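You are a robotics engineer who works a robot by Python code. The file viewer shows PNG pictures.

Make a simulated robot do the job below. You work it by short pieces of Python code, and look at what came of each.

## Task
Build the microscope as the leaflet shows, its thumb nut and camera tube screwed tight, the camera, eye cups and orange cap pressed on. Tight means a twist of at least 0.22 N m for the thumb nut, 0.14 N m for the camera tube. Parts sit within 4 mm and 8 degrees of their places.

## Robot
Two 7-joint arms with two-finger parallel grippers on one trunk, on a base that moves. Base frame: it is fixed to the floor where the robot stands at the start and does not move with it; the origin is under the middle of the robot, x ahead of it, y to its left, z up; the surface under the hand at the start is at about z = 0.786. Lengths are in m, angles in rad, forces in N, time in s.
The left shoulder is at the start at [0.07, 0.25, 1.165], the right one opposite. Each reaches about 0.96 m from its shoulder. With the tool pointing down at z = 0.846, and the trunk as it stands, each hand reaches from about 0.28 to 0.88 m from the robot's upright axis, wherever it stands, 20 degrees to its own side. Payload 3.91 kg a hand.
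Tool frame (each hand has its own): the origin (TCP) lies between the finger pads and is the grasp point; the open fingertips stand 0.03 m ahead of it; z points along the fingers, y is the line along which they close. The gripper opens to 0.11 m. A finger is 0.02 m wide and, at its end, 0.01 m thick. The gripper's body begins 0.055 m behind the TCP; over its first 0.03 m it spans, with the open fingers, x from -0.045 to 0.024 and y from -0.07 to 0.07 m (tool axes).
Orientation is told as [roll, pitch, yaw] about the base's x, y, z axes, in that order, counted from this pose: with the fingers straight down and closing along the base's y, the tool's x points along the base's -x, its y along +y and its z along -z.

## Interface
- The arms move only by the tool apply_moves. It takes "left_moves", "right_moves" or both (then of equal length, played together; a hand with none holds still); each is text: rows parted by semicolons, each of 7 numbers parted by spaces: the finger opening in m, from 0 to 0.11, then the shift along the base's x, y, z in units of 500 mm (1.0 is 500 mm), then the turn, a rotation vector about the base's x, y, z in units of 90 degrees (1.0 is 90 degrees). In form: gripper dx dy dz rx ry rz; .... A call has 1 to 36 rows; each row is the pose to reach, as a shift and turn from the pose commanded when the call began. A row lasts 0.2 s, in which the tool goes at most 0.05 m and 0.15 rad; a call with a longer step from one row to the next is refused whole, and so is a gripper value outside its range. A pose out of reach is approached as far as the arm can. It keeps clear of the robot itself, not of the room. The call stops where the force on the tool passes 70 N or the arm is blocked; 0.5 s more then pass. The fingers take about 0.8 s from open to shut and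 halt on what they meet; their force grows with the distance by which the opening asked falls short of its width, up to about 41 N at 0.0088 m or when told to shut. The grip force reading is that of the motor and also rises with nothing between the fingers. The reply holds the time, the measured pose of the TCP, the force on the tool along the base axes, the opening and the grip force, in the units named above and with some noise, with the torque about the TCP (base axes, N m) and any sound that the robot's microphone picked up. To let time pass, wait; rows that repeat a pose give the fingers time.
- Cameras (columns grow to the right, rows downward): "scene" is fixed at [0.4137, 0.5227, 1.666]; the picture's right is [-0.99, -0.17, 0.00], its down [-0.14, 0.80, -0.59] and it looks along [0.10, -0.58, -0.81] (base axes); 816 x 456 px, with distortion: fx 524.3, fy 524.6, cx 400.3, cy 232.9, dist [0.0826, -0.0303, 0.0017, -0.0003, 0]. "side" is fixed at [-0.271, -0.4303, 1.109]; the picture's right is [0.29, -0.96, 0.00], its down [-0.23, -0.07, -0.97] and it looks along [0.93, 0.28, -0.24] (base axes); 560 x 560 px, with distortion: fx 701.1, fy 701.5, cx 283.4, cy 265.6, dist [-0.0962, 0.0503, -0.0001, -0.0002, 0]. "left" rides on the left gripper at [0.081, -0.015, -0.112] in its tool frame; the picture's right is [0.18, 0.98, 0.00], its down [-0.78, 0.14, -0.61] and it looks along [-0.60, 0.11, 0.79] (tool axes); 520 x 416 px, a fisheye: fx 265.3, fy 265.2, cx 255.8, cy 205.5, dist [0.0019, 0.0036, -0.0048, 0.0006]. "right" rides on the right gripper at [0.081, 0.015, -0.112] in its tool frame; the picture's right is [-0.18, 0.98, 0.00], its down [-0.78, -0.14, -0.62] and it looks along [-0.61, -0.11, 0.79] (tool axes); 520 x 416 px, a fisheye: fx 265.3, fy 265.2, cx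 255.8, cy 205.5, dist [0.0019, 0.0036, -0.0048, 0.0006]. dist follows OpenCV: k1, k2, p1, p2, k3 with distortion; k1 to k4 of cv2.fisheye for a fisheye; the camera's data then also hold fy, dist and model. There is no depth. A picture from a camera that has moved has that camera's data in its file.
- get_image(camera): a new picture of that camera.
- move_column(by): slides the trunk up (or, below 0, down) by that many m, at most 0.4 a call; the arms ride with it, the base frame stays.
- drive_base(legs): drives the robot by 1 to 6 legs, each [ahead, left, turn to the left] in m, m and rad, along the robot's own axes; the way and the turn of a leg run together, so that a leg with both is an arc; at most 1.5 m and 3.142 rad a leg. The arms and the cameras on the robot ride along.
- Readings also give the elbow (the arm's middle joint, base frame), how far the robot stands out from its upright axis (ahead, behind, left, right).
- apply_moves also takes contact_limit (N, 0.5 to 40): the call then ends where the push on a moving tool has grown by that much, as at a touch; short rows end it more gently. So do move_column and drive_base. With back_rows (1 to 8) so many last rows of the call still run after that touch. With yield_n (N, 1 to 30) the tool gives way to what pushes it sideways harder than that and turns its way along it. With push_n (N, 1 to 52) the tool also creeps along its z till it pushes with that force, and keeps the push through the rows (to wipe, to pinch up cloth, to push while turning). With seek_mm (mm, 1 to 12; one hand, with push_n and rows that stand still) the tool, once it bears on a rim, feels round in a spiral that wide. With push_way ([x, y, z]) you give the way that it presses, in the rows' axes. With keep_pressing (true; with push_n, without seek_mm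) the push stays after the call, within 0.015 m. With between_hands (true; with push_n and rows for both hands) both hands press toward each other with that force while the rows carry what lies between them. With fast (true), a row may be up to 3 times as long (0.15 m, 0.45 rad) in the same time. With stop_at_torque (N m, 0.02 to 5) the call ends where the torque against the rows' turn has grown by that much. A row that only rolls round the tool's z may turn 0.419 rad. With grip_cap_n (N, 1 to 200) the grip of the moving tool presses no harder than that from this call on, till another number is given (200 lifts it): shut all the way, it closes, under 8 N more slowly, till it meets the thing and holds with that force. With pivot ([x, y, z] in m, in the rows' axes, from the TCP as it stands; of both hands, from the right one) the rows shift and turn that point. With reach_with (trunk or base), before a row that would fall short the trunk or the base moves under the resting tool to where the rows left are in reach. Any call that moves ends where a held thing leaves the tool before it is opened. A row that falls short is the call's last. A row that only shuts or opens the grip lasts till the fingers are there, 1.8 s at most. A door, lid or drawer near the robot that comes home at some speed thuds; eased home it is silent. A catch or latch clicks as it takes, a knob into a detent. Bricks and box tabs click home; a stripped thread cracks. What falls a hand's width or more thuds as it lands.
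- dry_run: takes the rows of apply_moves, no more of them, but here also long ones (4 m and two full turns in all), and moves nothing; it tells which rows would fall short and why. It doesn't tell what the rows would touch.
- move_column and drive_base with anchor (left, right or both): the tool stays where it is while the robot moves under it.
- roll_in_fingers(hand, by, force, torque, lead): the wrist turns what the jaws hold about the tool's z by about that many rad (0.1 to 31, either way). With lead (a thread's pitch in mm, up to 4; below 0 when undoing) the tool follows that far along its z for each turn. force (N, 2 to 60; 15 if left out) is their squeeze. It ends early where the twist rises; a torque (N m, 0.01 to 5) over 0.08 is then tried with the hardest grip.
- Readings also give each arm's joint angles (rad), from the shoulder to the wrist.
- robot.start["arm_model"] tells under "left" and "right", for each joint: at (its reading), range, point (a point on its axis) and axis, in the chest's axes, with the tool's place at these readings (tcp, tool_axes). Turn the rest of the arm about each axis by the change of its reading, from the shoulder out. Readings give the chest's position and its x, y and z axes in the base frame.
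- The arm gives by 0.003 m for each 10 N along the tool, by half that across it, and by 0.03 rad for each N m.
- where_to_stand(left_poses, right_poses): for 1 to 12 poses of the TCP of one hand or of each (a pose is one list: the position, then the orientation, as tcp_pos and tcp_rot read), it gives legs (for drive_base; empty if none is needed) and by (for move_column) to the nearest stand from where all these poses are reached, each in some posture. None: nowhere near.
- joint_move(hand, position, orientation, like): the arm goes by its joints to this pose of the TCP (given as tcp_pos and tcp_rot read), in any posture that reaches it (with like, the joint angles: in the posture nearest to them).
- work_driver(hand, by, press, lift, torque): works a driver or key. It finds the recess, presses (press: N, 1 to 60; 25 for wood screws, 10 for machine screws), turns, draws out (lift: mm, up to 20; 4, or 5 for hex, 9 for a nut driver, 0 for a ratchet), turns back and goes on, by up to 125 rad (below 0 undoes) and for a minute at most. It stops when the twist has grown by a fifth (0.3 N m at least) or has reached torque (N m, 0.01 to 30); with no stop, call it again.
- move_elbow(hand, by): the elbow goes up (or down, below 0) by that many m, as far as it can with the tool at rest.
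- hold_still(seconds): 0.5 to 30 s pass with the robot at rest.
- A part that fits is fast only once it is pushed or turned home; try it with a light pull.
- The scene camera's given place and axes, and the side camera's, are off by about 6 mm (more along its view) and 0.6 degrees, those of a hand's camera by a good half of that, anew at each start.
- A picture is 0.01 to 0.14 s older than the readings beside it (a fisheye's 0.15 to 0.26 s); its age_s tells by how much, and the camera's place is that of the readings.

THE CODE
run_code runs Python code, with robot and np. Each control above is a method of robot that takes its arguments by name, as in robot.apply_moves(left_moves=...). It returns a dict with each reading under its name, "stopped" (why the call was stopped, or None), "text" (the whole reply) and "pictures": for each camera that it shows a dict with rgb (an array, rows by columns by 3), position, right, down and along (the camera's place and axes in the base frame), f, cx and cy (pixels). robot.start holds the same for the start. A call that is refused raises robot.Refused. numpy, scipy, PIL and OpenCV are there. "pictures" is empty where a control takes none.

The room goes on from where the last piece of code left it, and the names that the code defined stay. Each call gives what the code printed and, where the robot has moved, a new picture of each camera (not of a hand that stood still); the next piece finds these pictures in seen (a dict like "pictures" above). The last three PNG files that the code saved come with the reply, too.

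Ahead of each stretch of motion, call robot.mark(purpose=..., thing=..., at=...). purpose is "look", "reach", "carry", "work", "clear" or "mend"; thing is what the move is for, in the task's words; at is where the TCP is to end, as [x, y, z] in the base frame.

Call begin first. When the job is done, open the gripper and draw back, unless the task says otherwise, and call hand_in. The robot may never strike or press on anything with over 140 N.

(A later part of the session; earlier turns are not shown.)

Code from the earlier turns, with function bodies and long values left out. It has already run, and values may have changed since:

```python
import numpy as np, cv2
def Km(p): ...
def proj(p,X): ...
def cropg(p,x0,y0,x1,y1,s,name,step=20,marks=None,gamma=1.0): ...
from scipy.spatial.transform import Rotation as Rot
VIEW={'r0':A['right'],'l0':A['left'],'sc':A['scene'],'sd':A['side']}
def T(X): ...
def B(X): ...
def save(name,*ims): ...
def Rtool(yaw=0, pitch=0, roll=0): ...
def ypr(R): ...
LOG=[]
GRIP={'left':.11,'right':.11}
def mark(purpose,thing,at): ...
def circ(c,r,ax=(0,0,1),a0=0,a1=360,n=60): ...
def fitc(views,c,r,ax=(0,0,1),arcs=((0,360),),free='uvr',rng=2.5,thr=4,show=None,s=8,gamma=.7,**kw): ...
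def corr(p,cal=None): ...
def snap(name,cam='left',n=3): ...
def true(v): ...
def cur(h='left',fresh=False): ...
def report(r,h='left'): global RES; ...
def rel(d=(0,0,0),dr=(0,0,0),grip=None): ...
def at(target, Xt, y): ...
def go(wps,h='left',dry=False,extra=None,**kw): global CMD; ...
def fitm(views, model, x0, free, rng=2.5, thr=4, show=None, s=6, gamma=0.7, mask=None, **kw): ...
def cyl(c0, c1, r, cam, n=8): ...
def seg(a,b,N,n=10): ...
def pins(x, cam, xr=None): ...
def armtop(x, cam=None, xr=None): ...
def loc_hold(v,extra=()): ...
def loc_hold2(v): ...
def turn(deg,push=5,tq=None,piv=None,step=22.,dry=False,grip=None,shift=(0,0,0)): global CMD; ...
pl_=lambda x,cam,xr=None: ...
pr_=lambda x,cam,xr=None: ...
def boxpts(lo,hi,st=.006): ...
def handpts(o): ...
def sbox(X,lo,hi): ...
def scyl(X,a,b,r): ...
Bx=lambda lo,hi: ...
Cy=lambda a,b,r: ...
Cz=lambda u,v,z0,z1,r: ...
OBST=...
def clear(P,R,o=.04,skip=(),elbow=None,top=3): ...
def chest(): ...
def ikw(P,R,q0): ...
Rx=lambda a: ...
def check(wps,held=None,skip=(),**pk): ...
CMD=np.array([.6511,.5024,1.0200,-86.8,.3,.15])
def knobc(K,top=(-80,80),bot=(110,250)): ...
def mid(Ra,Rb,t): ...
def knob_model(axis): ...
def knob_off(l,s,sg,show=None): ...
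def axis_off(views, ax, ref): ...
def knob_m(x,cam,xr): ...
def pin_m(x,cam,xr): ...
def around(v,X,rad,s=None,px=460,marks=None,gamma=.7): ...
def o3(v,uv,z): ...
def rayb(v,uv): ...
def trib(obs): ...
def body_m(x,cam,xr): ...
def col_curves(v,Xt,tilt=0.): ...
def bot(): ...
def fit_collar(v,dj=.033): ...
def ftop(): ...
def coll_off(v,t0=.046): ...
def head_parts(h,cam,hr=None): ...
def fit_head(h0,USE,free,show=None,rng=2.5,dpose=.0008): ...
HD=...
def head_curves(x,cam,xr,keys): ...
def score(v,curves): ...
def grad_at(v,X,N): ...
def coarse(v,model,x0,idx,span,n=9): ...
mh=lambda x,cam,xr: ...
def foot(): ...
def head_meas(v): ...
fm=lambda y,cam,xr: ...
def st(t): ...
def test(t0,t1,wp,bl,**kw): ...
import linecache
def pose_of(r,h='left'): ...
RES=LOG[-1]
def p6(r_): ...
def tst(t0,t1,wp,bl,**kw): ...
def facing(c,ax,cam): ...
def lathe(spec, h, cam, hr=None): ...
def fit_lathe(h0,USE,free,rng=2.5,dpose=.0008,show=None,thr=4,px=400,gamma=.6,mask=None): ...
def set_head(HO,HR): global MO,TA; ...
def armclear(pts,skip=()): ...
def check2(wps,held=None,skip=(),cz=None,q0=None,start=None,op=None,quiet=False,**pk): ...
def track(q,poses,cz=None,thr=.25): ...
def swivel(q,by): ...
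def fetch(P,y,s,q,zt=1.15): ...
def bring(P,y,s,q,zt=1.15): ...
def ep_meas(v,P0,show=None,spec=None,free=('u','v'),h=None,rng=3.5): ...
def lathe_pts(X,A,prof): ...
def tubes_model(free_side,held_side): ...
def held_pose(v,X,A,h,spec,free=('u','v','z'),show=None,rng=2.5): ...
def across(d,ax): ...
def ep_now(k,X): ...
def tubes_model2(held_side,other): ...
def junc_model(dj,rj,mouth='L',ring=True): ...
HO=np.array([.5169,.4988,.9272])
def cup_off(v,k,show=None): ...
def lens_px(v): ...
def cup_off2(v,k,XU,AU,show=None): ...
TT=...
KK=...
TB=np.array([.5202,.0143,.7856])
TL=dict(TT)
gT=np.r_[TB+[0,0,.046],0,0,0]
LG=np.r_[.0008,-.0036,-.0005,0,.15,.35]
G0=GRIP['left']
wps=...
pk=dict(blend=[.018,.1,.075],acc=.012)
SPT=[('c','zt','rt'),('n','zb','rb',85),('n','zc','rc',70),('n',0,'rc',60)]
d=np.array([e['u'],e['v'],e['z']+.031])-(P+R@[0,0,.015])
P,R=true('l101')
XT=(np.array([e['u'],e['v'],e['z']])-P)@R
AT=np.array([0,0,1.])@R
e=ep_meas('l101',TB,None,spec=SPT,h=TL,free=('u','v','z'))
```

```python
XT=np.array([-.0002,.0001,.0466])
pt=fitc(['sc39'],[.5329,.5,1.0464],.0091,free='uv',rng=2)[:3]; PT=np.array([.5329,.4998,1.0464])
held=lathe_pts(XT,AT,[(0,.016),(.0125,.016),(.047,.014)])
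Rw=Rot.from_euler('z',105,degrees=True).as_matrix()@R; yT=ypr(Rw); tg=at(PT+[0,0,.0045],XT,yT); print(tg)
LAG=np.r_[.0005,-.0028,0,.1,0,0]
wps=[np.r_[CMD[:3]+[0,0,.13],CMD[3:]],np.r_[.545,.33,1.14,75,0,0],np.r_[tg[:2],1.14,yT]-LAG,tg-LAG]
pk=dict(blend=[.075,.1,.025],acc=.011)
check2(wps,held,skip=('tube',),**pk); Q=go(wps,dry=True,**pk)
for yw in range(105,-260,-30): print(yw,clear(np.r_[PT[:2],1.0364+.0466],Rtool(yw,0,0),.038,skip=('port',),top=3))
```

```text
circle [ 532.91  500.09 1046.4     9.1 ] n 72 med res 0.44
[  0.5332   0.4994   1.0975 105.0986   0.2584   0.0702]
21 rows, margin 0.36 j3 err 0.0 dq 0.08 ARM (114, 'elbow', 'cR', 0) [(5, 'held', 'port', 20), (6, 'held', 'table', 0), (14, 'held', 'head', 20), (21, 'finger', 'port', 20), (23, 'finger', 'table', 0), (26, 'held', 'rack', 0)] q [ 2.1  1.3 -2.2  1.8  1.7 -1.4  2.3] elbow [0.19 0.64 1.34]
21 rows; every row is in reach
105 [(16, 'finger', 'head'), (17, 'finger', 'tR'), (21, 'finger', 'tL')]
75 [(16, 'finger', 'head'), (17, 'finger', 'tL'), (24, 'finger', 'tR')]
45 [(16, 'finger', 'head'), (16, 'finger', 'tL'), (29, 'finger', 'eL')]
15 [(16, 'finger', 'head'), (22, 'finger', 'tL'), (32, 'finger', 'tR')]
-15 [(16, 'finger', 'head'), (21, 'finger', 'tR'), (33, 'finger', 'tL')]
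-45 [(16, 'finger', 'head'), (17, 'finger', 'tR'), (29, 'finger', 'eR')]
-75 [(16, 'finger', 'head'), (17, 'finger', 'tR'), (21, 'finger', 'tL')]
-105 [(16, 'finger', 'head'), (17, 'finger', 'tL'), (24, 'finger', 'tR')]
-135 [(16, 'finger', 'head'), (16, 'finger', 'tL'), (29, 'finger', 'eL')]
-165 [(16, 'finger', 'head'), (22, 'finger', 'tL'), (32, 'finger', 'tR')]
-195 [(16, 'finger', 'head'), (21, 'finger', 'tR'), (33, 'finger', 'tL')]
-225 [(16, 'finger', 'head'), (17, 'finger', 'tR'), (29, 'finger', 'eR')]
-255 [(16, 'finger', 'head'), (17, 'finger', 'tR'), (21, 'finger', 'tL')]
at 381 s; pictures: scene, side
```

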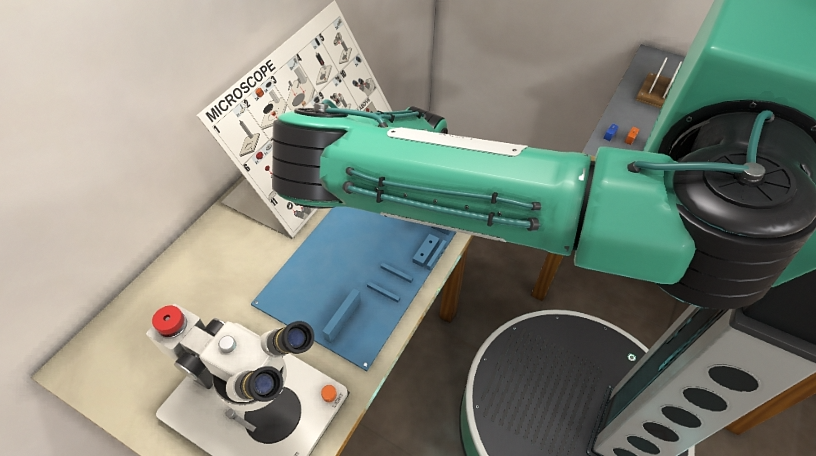

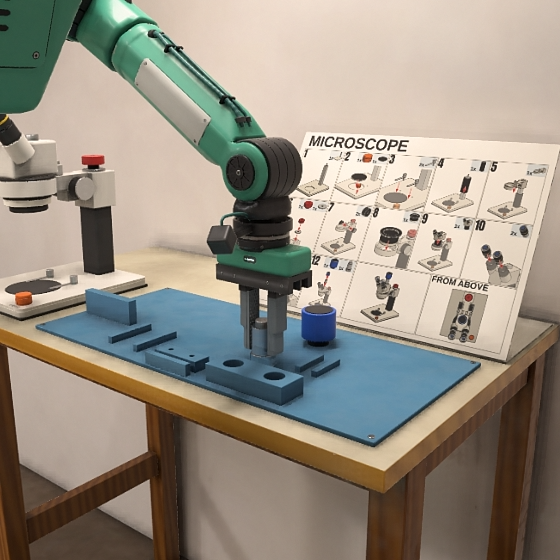

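```python
tg=at(PT+[0,0,.014],XT,yT)
wps=[np.r_[CMD[:3]+[0,0,.13],CMD[3:]],np.r_[.545,.33,1.145,75,0,0],np.r_[tg[:2],1.145,yT]-LAG,tg-LAG]
mark('carry','camera tube',tg[:3]-[0,0,.016])
r=go(wps,extra=[0,0],**pk)
snap('l102',n=6); snap('sd44','side',n=8); snap('sc40','scene',n=4)
q=corr(VIEW['l102']); P,R=true('l102'); c=P+R@XT; a=R@AT
mk=[proj(q,B(X)) for X in (circ(c,.016,a,n=40)[0],circ(PT-[0,0,.010],.0093,n=30)[0])]
save('a.png',cropg(VIEW['l102'],170,60,350,230,5,None,10,gamma=.8,marks=mk),cropg(VIEW['sd44'],0,100,70,160,9,None,10,gamma=.8))
```

```text
t 386.7 stop: None | pos [ 532.1  499.5 1108.7] ypr [104.9    0.64   0.63] F [ 0.5 -0.8 -0.7] M [-0.03 -0.01  0.03] open 0.0265 41.0 
   q [2.098, 1.337, -2.169, 1.852, 1.658, -1.47, 2.295] elbow [0.19 0.65 1.34] chest z 1.2944
   lag [-0.6 -2.7  1.7 -0.1  0.4  0.6]
at 387 s; pictures: scene, left, side, a.png
```

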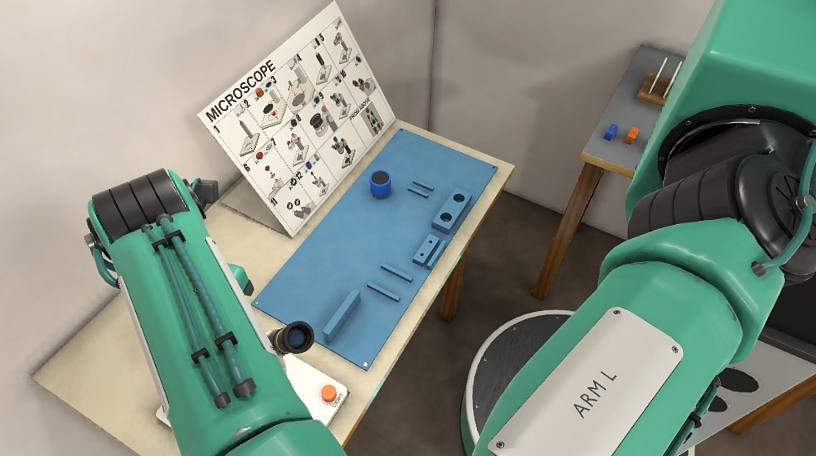

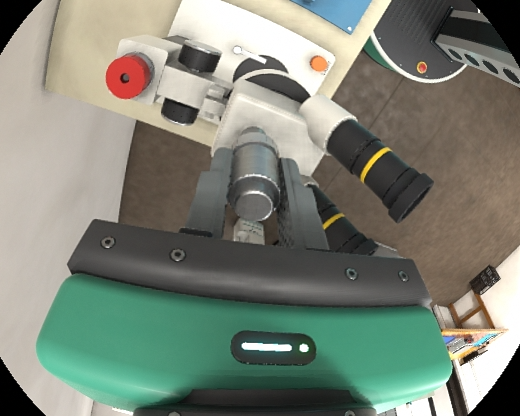

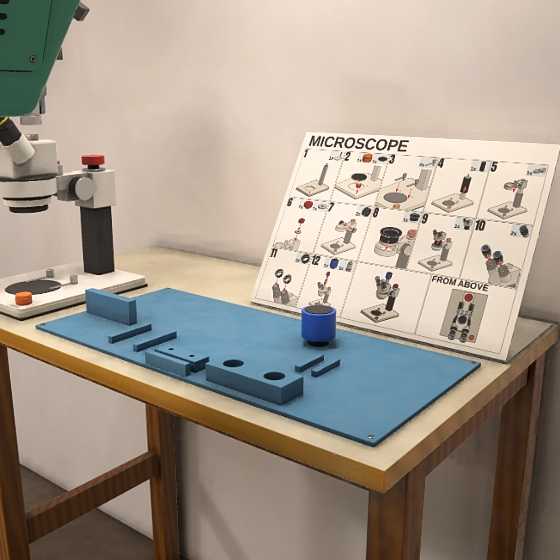

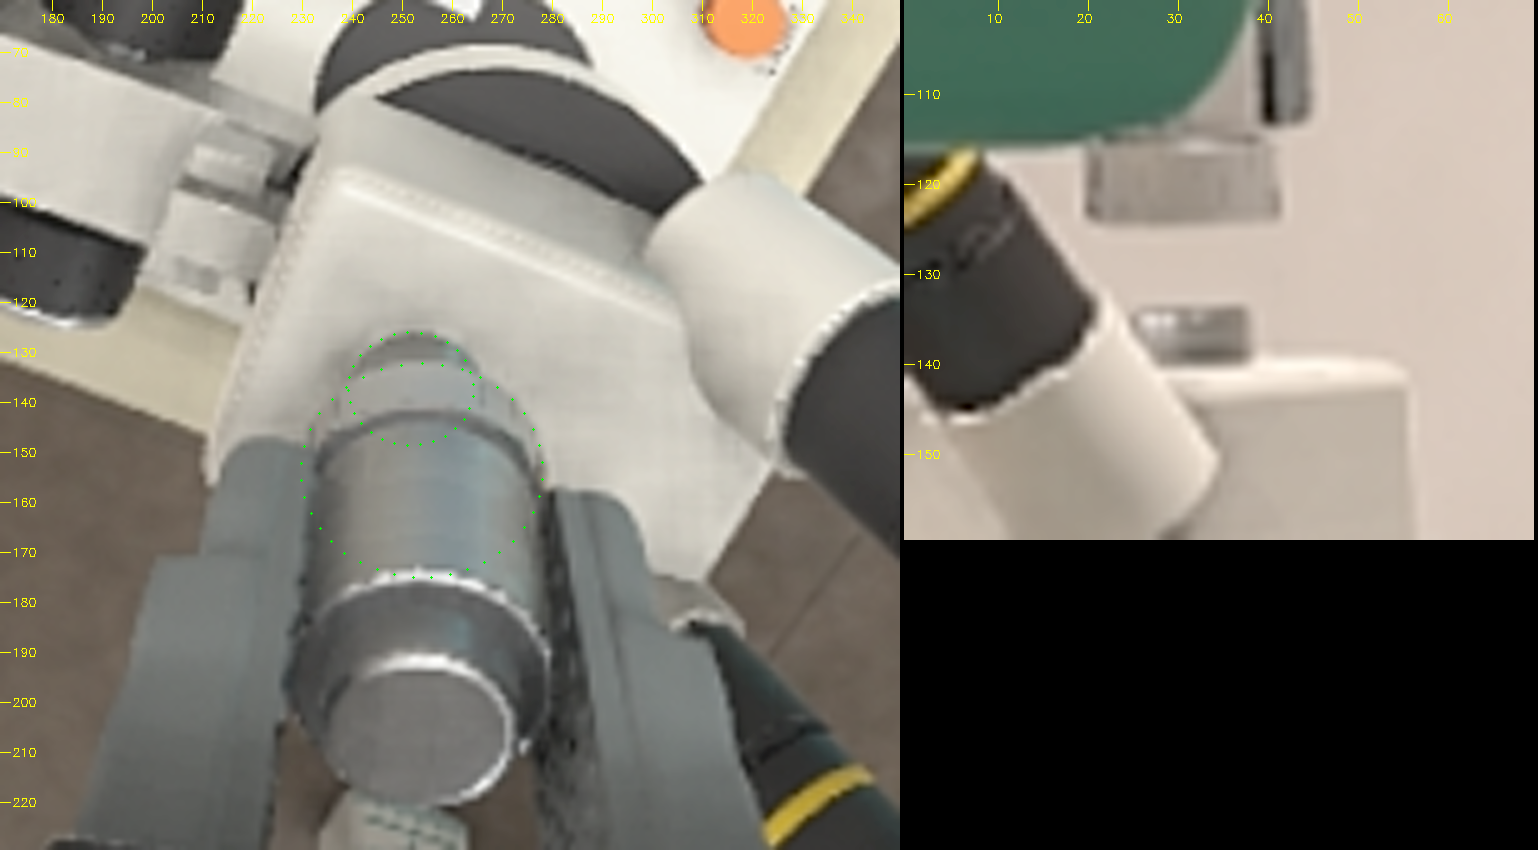

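```python
PL=dict(u=PT[0],v=PT[1],z=1.0366,zt=.0098,r=.0093,au=0,av=0)
pl=fit_lathe(PL,{'l71':[('c','zt','r')]},['r'],dpose=.002) if False else None
# port size from the close views on the mat
h=dict(PL); h.update(u=HD['u']+HD['up'],v=HD['v'],z=.7856+.1094)
h=fit_lathe(h,{v:[('c','zt','r'),('n',0,'rb',70)] for v in ('l61','l71','l1')} if False else {v:[('f','zt','r',80),('n',0,'r',70),('s',.002,.008,'r')] for v in ('l61','l71','l1','l28','sd25')},['u','v','z','zt','r'],rng=3,show='b.png',gamma=.9,thr=2.5)
PL.update(r=h['r'],zt=h['zt'],z=HO[2]+h['z']-.7856); print(PL)
p1=fit_lathe(PL,{'l102':[('n',0,'r',60)]},['u','v'],rng=2,dpose=1e-6,thr=2.5,show='a.png',gamma=.9)
P,R=true('l102'); c=P+R@XT; a=R@AT; h=dict(TL); h.update(u=c[0],v=c[1],z=c[2],au=a[0]/10,av=a[1]/10)
t1=fit_lathe(h,{'l102':[('f','zt','rt',80),('n','zb','rb',60),('n',0,'rc',60),('n','zc','rc',60)]},['u','v'],rng=2,dpose=1e-6,thr=2.5,show='c.png',gamma=.9)
print('hand: tube-port',np.round(np.array([t1['u']-p1['u'],t1['v']-p1['v']])*1000,2),'axis',a,'c',c)
q=corr(VIEW['sd44']); cs=T(q['position']); dv=PT-cs; dv[2]=0; dv/=np.linalg.norm(dv); n=np.array([dv[1],-dv[0],0])
def side_off(X,r_,z0,z1,sides=(0,1)):
    m=lambda y,cam,xr:[cyl(X*[1,1,0]+n*y[0]+[0,0,z0],X*[1,1,0]+n*y[0]+[0,0,z1],r_,cam,8)[i] for i in sides]
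    return fitm(['sd44'],m,[0.],[0],rng=2,thr=3)[0]
print(n,'tube',side_off(PT,.016,c[2]+.002,c[2]+.010),'port',[side_off(PT,PL['r'],1.039,1.045,(i,)) for i in(0,1)])
```

```text
{'u': 642.66, 'v': 204.98, 'z': 896.14, 'zt': 9.19, 'r': 9.95} n 221 med 0.16 {'l61': [1.1, -0.3, 0.5], 'l71': [-0.1, -0.2, -0.1], 'l1': [-0.2, 0.1, -0.0], 'l28': [-0.4, 0.1, 0.1], 'sd25': [-0.5, 0.4, -0.5]}
{'u': 0.5329, 'v': 0.4998, 'z': 1.0377395983608362, 'zt': 0.009194065026713777, 'r': 0.009946434372293051, 'au': 0, 'av': 0}
{'u': 532.11, 'v': 499.57} n 18 med 0.10 
{'u': 531.35, 'v': 500.89} n 56 med 0.65 
hand: tube-port [-0.76  1.32] axis [ 0.0119 -0.0028  0.9999] c [0.5312 0.5    1.0621]
model [-0.13] n 16 med res 0.20
model [-0.66] n 7 med res 0.19
model [-0.4] n 8 med res 0.00
[ 0.8434 -0.5373  0.    ] tube -0.00013115106361241658 port [-0.000656642652434916, -0.00039868337490306247]
at 387 s; pictures: b.png, a.png, c.png
```

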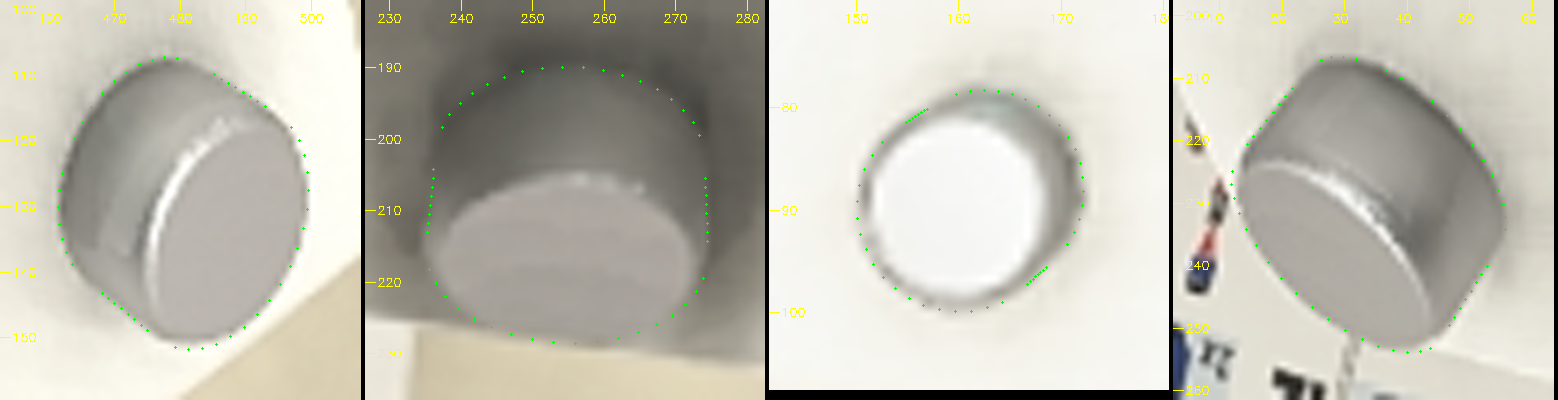

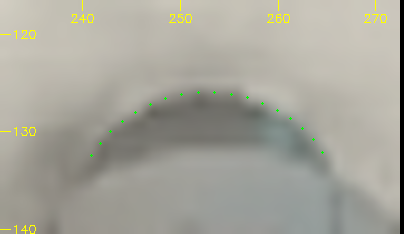

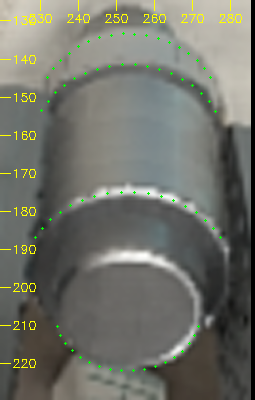

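```python
PT=np.array([.5329,.4998,1.0469])
bt=CMD[:3]+Rtool(*CMD[3:6])@XT; y2=CMD[3:6]+[0,-.58,-.6]
a_=at(bt+[.0004,0,-.009],XT,y2); b_=a_+np.r_[0,0,-.004,0,0,0]; c_=a_+np.r_[0,0,-.016,0,0,0]
r=go([a_,c_],v=.004,acc=.003,blend=.002,contact_limit=5)
def tb_now():
    c=cur(); return np.round((c[:3]+Rtool(*c[3:6])@XT-PT)*1000,1)
print(tb_now())
snap('sd45','side',n=8); snap('l103',n=4)
cropg(VIEW['sd45'],0,100,70,160,10,'a.png',10,gamma=.8)
```

```text
t 388.6 stop: stopped in row 7 (left hand): the force on the tool changed by as much as was asked; the commanded pose now lies on the row's line, as far along as the tool got | pos [ 532.   500.1 1086.4] ypr [104.93   0.16  -0.08] F [ 0.7 -0.8  0.3] M [ 0.15  0.   -0.01] open 0.0265 41.1 
   q [2.054, 1.346, -2.175, 1.855, 1.63, -1.415, 2.293] elbow [0.19 0.64 1.33] chest z 1.2943
   > stopped in row 7 (left hand): the force on the tool changed by as much as was asked; the commanded pose now lies on the row's line, as far along as the tool got
[-1.   0.6 -7.1]
at 389 s; pictures: scene, left, side, a.png
```

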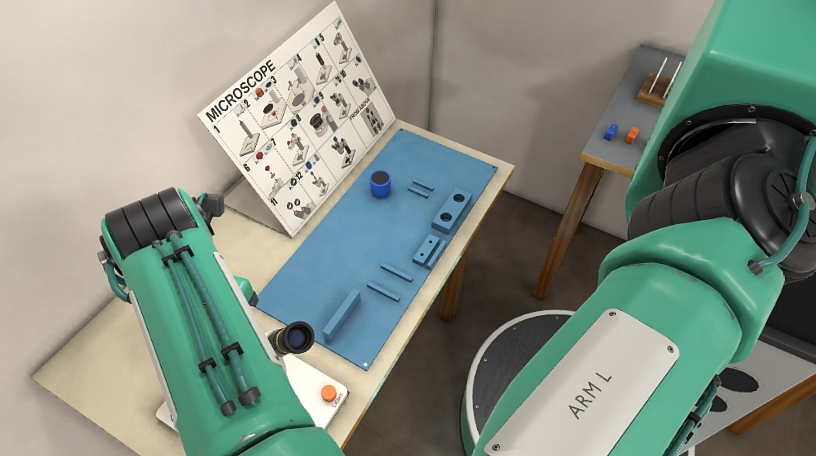

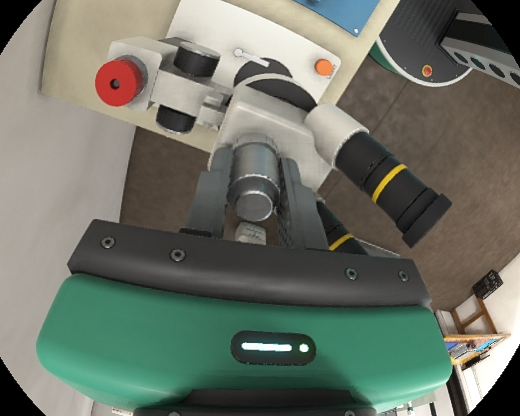

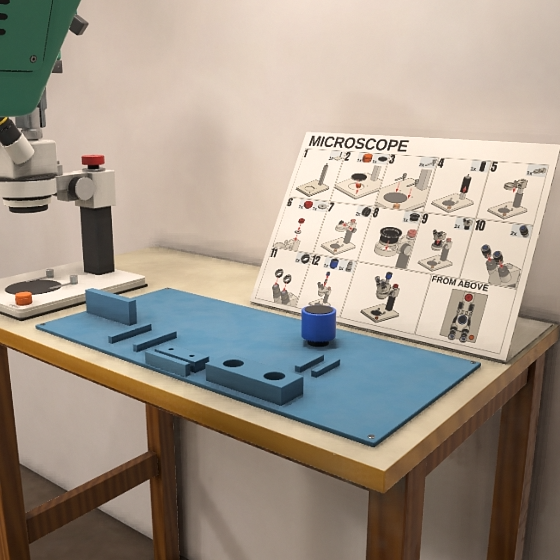

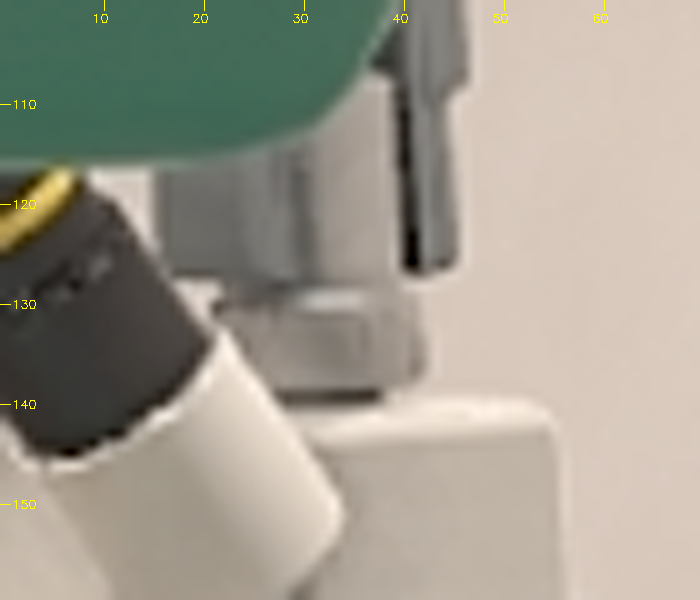

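```python
def turn2(deg,push=5,tq=None,step=20.,dry=False,**kw):
    # clockwise (seen from behind the tool) about the commanded tool axis
    global CMD
    n=int(np.ceil(abs(deg)/step))+1; w=np.ones(n); w[0]=w[-1]=.5; a=np.cumsum(w)/w.sum(); ax=B(Rtool(*CMD[3:6])[:,2])
    rows='; '.join('%.4f 0 0 0 %.5f %.5f %.5f'%(GRIP['left'],*(ax*deg*t/90)) for t in a)
    if dry: print(robot.dry_run(left_moves=rows)['text']); return
    if push: kw['push_n']=push
    if tq: kw['stop_at_torque']=tq
    r=report(robot.apply_moves(left_moves=rows,**kw)); return r
print(CMD); turn2(250,dry=True)
mark('work','camera tube',cur()[:3]-[0,0,.002])
CM0=CMD.copy(); z0=cur()[2]
r=turn2(250,push=4,tq=.1); print(tb_now())
snap('sd46','side',n=8); cropg(VIEW['sd46'],0,100,70,160,10,'a.png',10,gamma=.8)
```

```text
[  0.5325   0.5026   1.0864 104.9986  -0.3216  -0.5298]
every row is in reach
t 391.8 stop: None | pos [ 532.4  499.9 1085.3] ypr [-145.22    0.06    0.17] F [0.6 1.5 3.1] M [0.18 0.34 0.05] open 0.0265 41.0 
   q [1.778, 1.372, -1.854, 1.854, 1.588, -1.48, -2.072] elbow [0.19 0.64 1.31] chest z 1.2944
[-0.6 -0.2 -8.2]
at 392 s; pictures: scene, left, side, a.png
```

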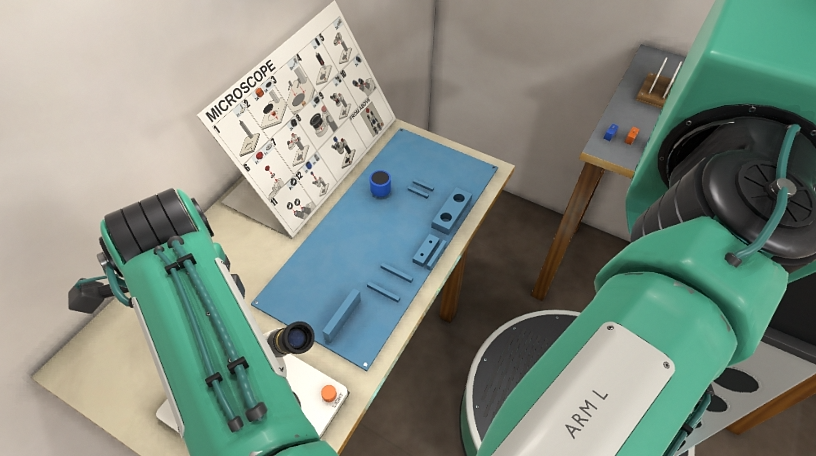

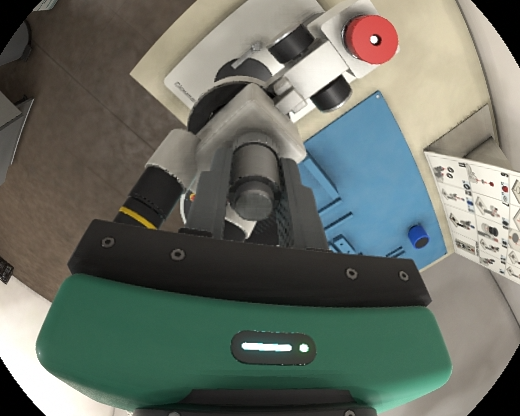

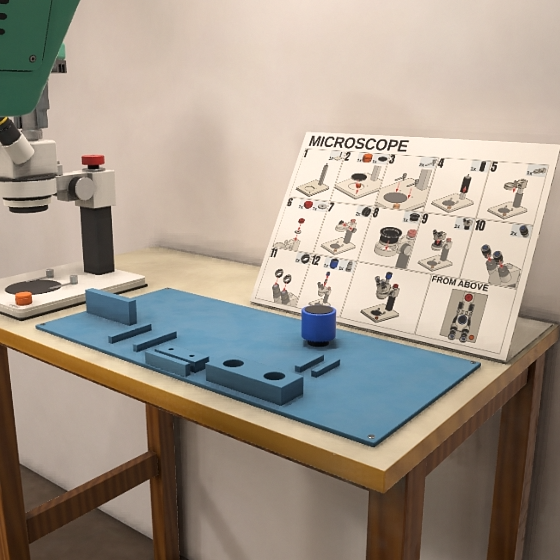

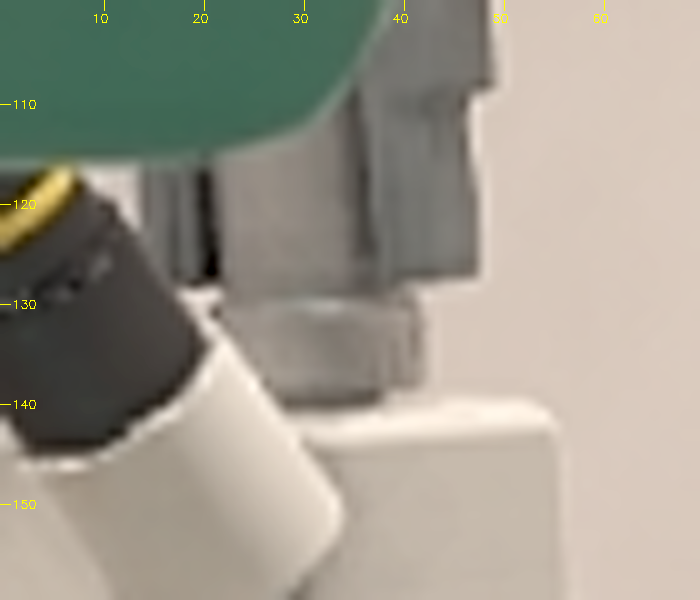

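```python
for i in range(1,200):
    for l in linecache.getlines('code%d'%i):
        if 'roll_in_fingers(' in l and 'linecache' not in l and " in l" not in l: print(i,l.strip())
for r_ in LOG:
    if 'roll' in r_['text'].lower(): print(r_['time'],[l for l in r_['text'].split('\n') if not l.startswith(('left_','right_','time','trunk','robot x','stands','chest'))])
```

```text
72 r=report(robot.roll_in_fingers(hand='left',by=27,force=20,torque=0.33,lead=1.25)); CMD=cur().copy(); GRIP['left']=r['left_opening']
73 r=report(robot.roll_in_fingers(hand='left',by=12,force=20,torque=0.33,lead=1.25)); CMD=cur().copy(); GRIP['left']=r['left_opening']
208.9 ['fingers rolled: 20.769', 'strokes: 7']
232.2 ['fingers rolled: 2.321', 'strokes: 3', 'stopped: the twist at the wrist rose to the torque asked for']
at 392 s; pictures: none, as the robot has not moved
```

```python
mark('work','camera tube',cur()[:3]-[0,0,.0015])
r=report(robot.roll_in_fingers(hand='left',by=18,force=20,torque=0.21,lead=0.9)); CMD=cur().copy(); GRIP['left']=r['left_opening']
print(tb_now())
snap('sd47','side',n=8); snap('l104',n=4); snap('sc41','scene',n=4); cropg(VIEW['sd47'],0,100,70,160,10,'a.png',10,gamma=.8)
```

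```text
t 451.1 stop: the twist at the wrist rose to the torque asked for | pos [ 531.3  500.1 1084.6] ypr [-14.76   0.64  -0.34] F [0.4 0.  0.1] M [-0.04  0.01 -0.02] open 0.0423 0.0 
   q [0.801, 1.309, -0.714, 1.855, 1.428, -1.705, 0.187] elbow [0.19 0.64 1.22] chest z 1.2944
   > fingers rolled: 14.032
   > strokes: 7
   > stopped: the twist at the wrist rose to the torque asked for
[-0.9 -0.  -8.9]
at 451 s; pictures: scene, left, side, a.png
```

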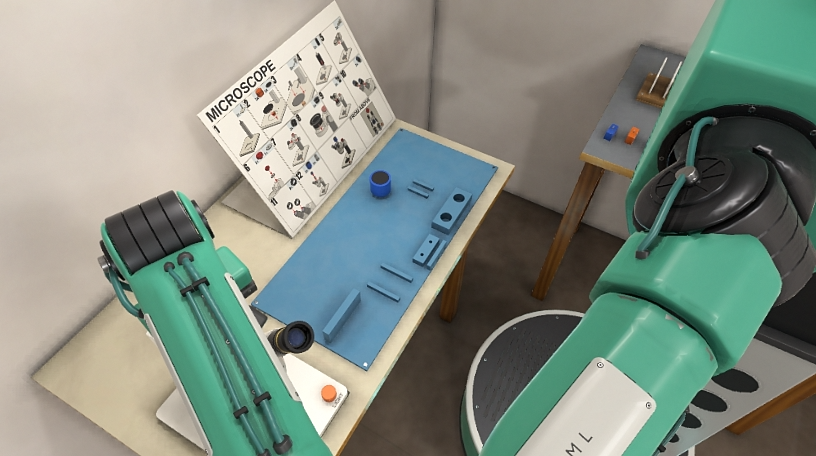

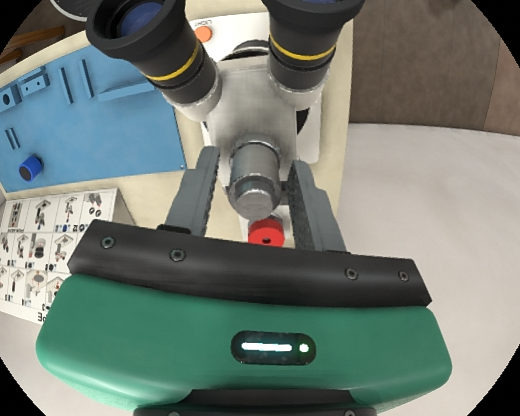

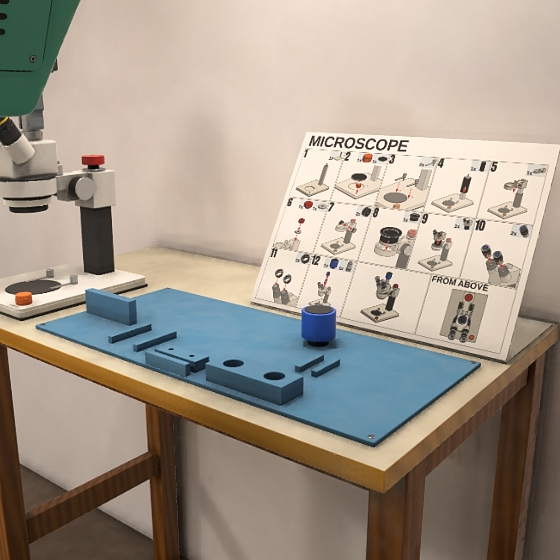

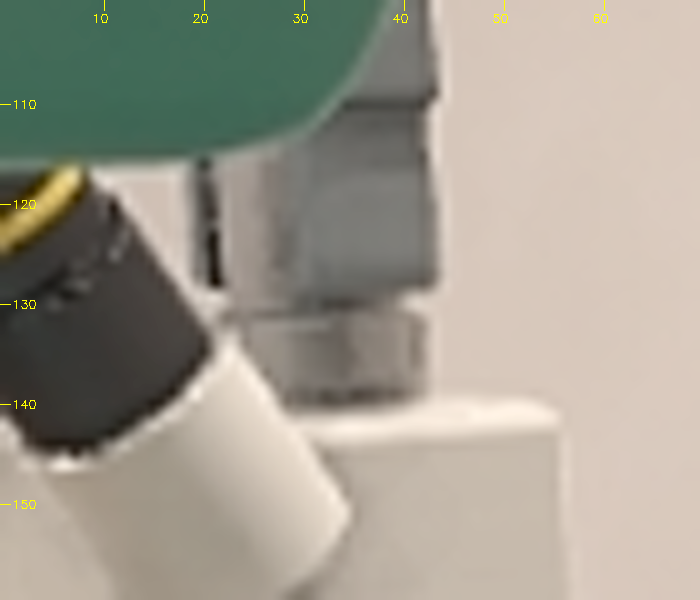

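```python
OBST['tube']=Cz(.5325,.5,1.037,1.093,.016); KB_=np.array([.6199,.0030,.7856]); OBST['cam']=Cz(*KB_[:2],.7856,.8325,.023)
gK=np.r_[KB_+[0,0,.044],0,0,0]; LG=np.r_[.0005,-.003,-.0005,0,0,.3]
wps=[np.r_[CMD[:3]+[0,0,.07],CMD[3:],.046],np.r_[.57,.30,1.15,-8,0,0,.06],np.r_[gK[:2]-LG[:2],.97,0,0,0,.066],np.r_[gK+np.r_[0,0,.008,0,0,0]-LG,.064]]
pk=dict(blend=[.018,.1,.075],acc=.012)
check2(wps,**pk); Q=go(wps,dry=True,**pk)
for by in (.03,.06): check2(wps,q0=swivel(RES['left_joint angles'],by),quiet=True,**pk)
```

```text
20 rows, margin 0.13 j6 err 0.0 dq 0.13 ARM (3, 'elbow', 'cR', 12) [(3, 'elbow', 'cR', 12), (6, 'finger', 'tube', 0), (7, 'finger', 'cam', 18), (14, 'elbow', 'eR', 12), (18, 'finger', 'port', 0), (22, 'finger', 'table', 19)] q [ 1.   0.2 -1.5  1.3  1.1 -1.4  1.1] elbow [0.44 0.32 1.1 ]
20 rows; every row is in reach
20 rows, margin 0.19 j6 err 0.0 dq 0.13 ARM (7, 'elbow', 'cR', 12)  q [ 1.1  0.2 -1.5  1.3  1.1 -1.4  1.1] elbow [0.44 0.32 1.1 ]
20 rows, margin 0.31 j6 err 0.0 dq 0.13 ARM (47, 'elbow', 'cR', 13)  q [ 1.2  0.2 -1.7  1.3  1.2 -1.3  1.1] elbow [0.46 0.32 1.14]
at 451 s; pictures: scene, side
```

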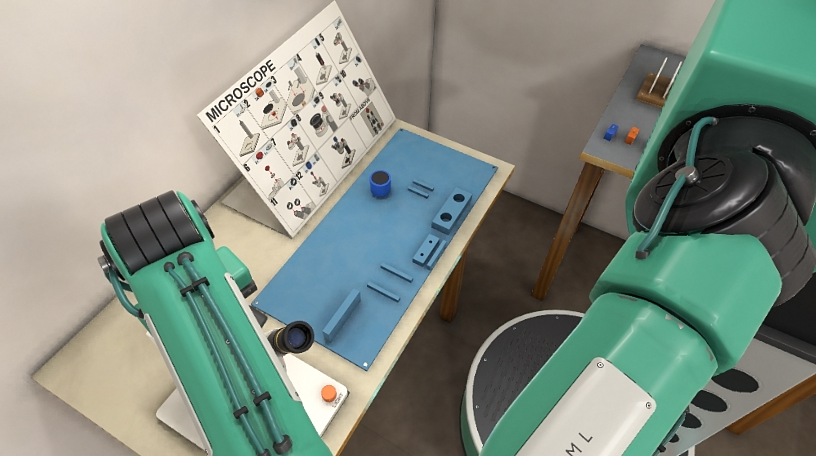

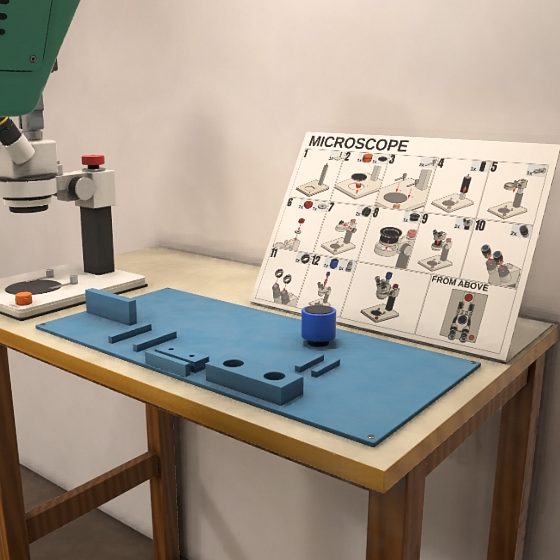

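```python
mark('clear','camera tube',CMD[:3]+[0,0,.07])
r=report(robot.move_elbow(hand='left',by=.10))
check2(wps,**pk)
```

```text
t 453.5 stop: None | pos [ 531.3  500.  1084.7] ypr [-14.77   0.7   -0.33] F [-0.8  0.5 -0.5] M [-0.02  0.02  0.04] open 0.0423 0.1 
   q [1.925, 1.368, -2.025, 1.857, 1.611, -1.435, 0.201] elbow [0.19 0.65 1.32] chest z 1.2943
20 rows, margin 0.43 j6 err 0.0 dq 0.13 ARM (116, 'elbow', 'cR', 19) [(6, 'finger', 'tube', 0), (7, 'finger', 'cam', 18), (18, 'finger', 'port', 0), (22, 'finger', 'table', 19), (34, 'finger', 'tR', 1), (59, 'finger', 'cR', 2)] q [ 1.4  0.1 -2.   1.3  1.5 -1.   1.2] elbow [0.49 0.3  1.21]
at 454 s; pictures: scene, side
```

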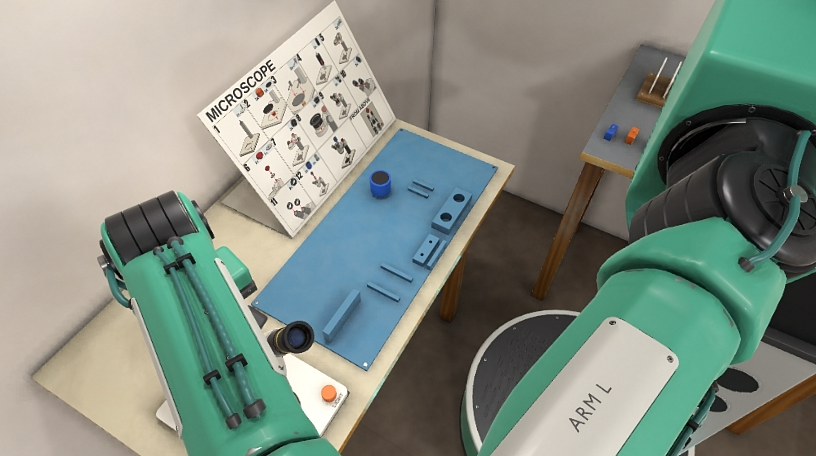

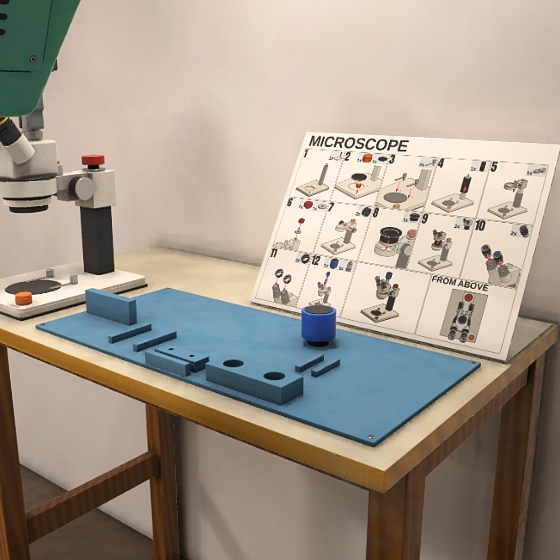

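```python
CMD=np.r_[.5315,.5027,1.0846,-14.8,.4,-.6]
wps=[np.r_[CMD[:3]+[0,0,.078],CMD[3:],.046],np.r_[.57,.30,1.15,-8,0,0,.06],np.r_[gK[:2]-LG[:2],.97,0,0,0,.066],np.r_[gK+np.r_[0,0,.008,0,0,0]-LG,.064]]
mark('reach','camera',gK)
r=go(wps,extra=[.064],**pk)
snap('l105',n=5); snap('sc42','scene',n=6); snap('sd48','side',n=8)
KL=dict(KK); KL.update(au=0,av=0)
SPK=[('c','zt','rd'),('n','z1','rb',60)]
e=ep_meas('l105',KB_,'a.png',spec=SPK,h=KL,free=('u','v')); P,R=true('l105'); d=np.array([e['u'],e['v'],e['z']+.029])-(P+R@[0,0,.015]); print(np.round(d*1000,1))
save('b.png',cropg(VIEW['sc42'],140,290,330,420,4,None,10,gamma=.8),cropg(VIEW['sd48'],0,90,80,170,6.5,None,10,gamma=.8))
```

```text
t 458.7 stop: None | pos [619.7   4.1 837.1] ypr [-0.3   0.68  0.23] F [-0.8 -0.6  0. ] M [ 0.03 -0.02  0.01] open 0.0646 0.0 
   q [1.401, 0.134, -2.056, 1.323, 1.504, -1.035, 1.234] elbow [0.49 0.3  1.22] chest z 1.2931
   lag [ 0.3 -1.9 -1.  -0.3  0.7  0.5]
{'u': 620.57, 'v': 5.21} n 54 med 0.19 
[ 0.6  1.  -7.5]
at 459 s; pictures: scene, left, side, a.png, b.png
```

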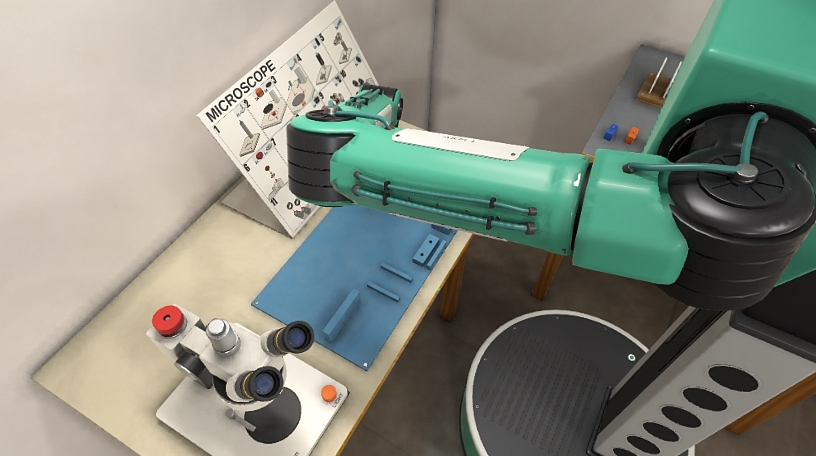

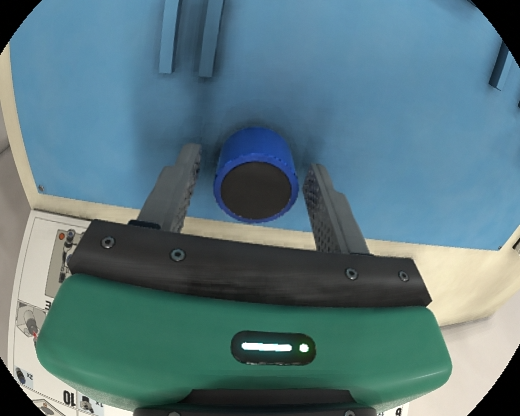

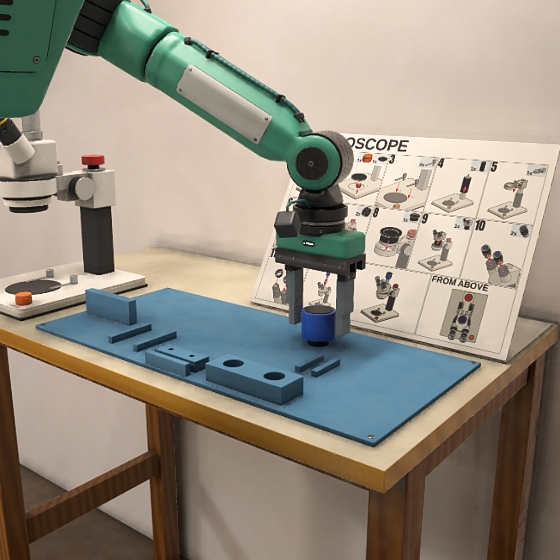

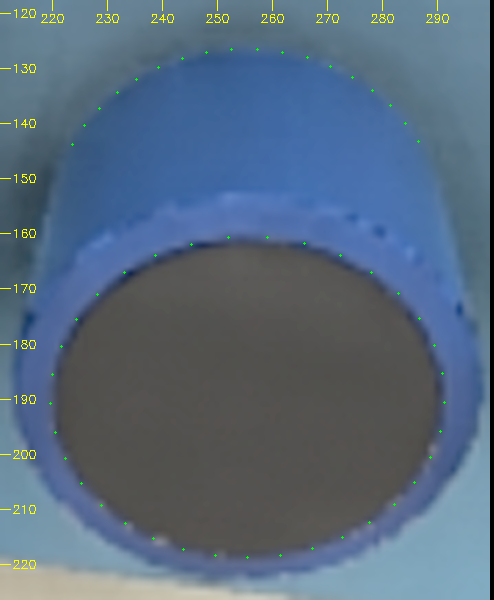

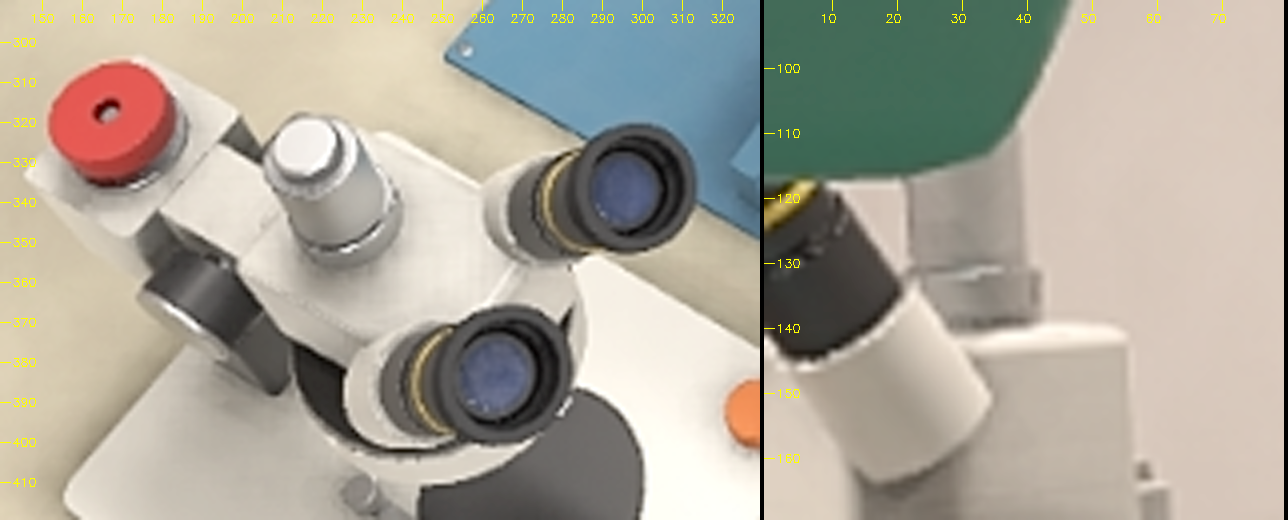

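```python
r=go([rel([.0005,.0008,-.0075],[0,-.5,-.2],grip=.056)],extra=[0],acc=.008)
snap('l106',n=6)
e=ep_meas('l106',KB_,None,spec=SPK,h=KL,free=('u','v','z'))
P,R=true('l106'); XK=(np.array([e['u'],e['v'],e['z']])-P)@R; AK=np.array([0,0,1.])@R; print(P,XK,AK)
h=dict(TL); h.update(u=.5329,v=.4998,z=1.0372)
tt=fit_lathe(h,{'sc42':[('c','zt','rt'),('n','zb','rb',85),('n','zc','rc',70),('n',0,'rc',60),('s',.016,.040,'rb')],'l104':SPT,'sd48':[('s',.016,.032,'rb'),('n','zc','rc')]},['u','v','z'],rng=2,show='a.png',gamma=.8,thr=3)
TT_=np.array([tt['u'],tt['v'],tt['z']])
held=lathe_pts(XK,AK,[(0,.0135),(.01,.0226),(.047,.0226)])
yT=ypr(R); yT[0]=0; tg=at(TT_+[0,0,.055+.005],XK,yT); print(tg)
LAG=np.r_[-.0003,-.002,.001,0,.5,.5]
wps=[np.r_[CMD[:3]+[0,0,.13],CMD[3:]],np.r_[.565,.33,1.185,yT],np.r_[tg[:2],1.18,yT]-LAG,tg-LAG]
pk=dict(blend=[.075,.1,.025],acc=.011)
check2(wps,held,skip=('cam',),**pk); Q=go(wps,dry=True,**pk)
```

```text
t 460.4 stop: None | pos [621.5   3.3 830.2] ypr [-0.26 -0.4  -0.13] F [ 0.1  0.  -0.5] M [-0.02 -0.03  0.  ] open 0.0451 40.6 
   q [1.384, 0.133, -2.049, 1.295, 1.518, -1.037, 1.206] elbow [0.49 0.3  1.21] chest z 1.2931
   lag [ 1.6 -3.5 -0.4 -0.3  0.1  0.4]
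{'u': 620.37, 'v': 3.18, 'z': 785.88} n 54 med 0.29 
[0.6215 0.0033 0.8302] [ 0.0008 -0.      0.0443] [ 0.0068 -0.0024 -1.0001]
{'u': 533.61, 'v': 500.1, 'z': 1036.08} n 207 med 0.30 {'sc42': [0.2, -0.4, -0.4], 'l104': [0.2, 0.0, -0.6], 'sd48': [-0.5, 0.4, 0.9]}
[ 0.5347  0.5002  1.1404  0.     -0.391  -0.1415]
20 rows, margin 0.37 j6 err 0.0 dq 0.10 ARM (114, 'elbow', 'cR', 0) [(2, 'held', 'tube', 19), (6, 'held', 'table', 0), (18, 'finger', 'tube', 19), (20, 'finger', 'table', 0), (48, 'held', 'port', 19), (52, 'held', 'tL', 19)] q [ 2.   1.3 -2.   1.8  1.7 -1.6  0.4] elbow [0.19 0.64 1.33]
20 rows; every row is in reach
at 460 s; pictures: scene, left, side, a.png
```

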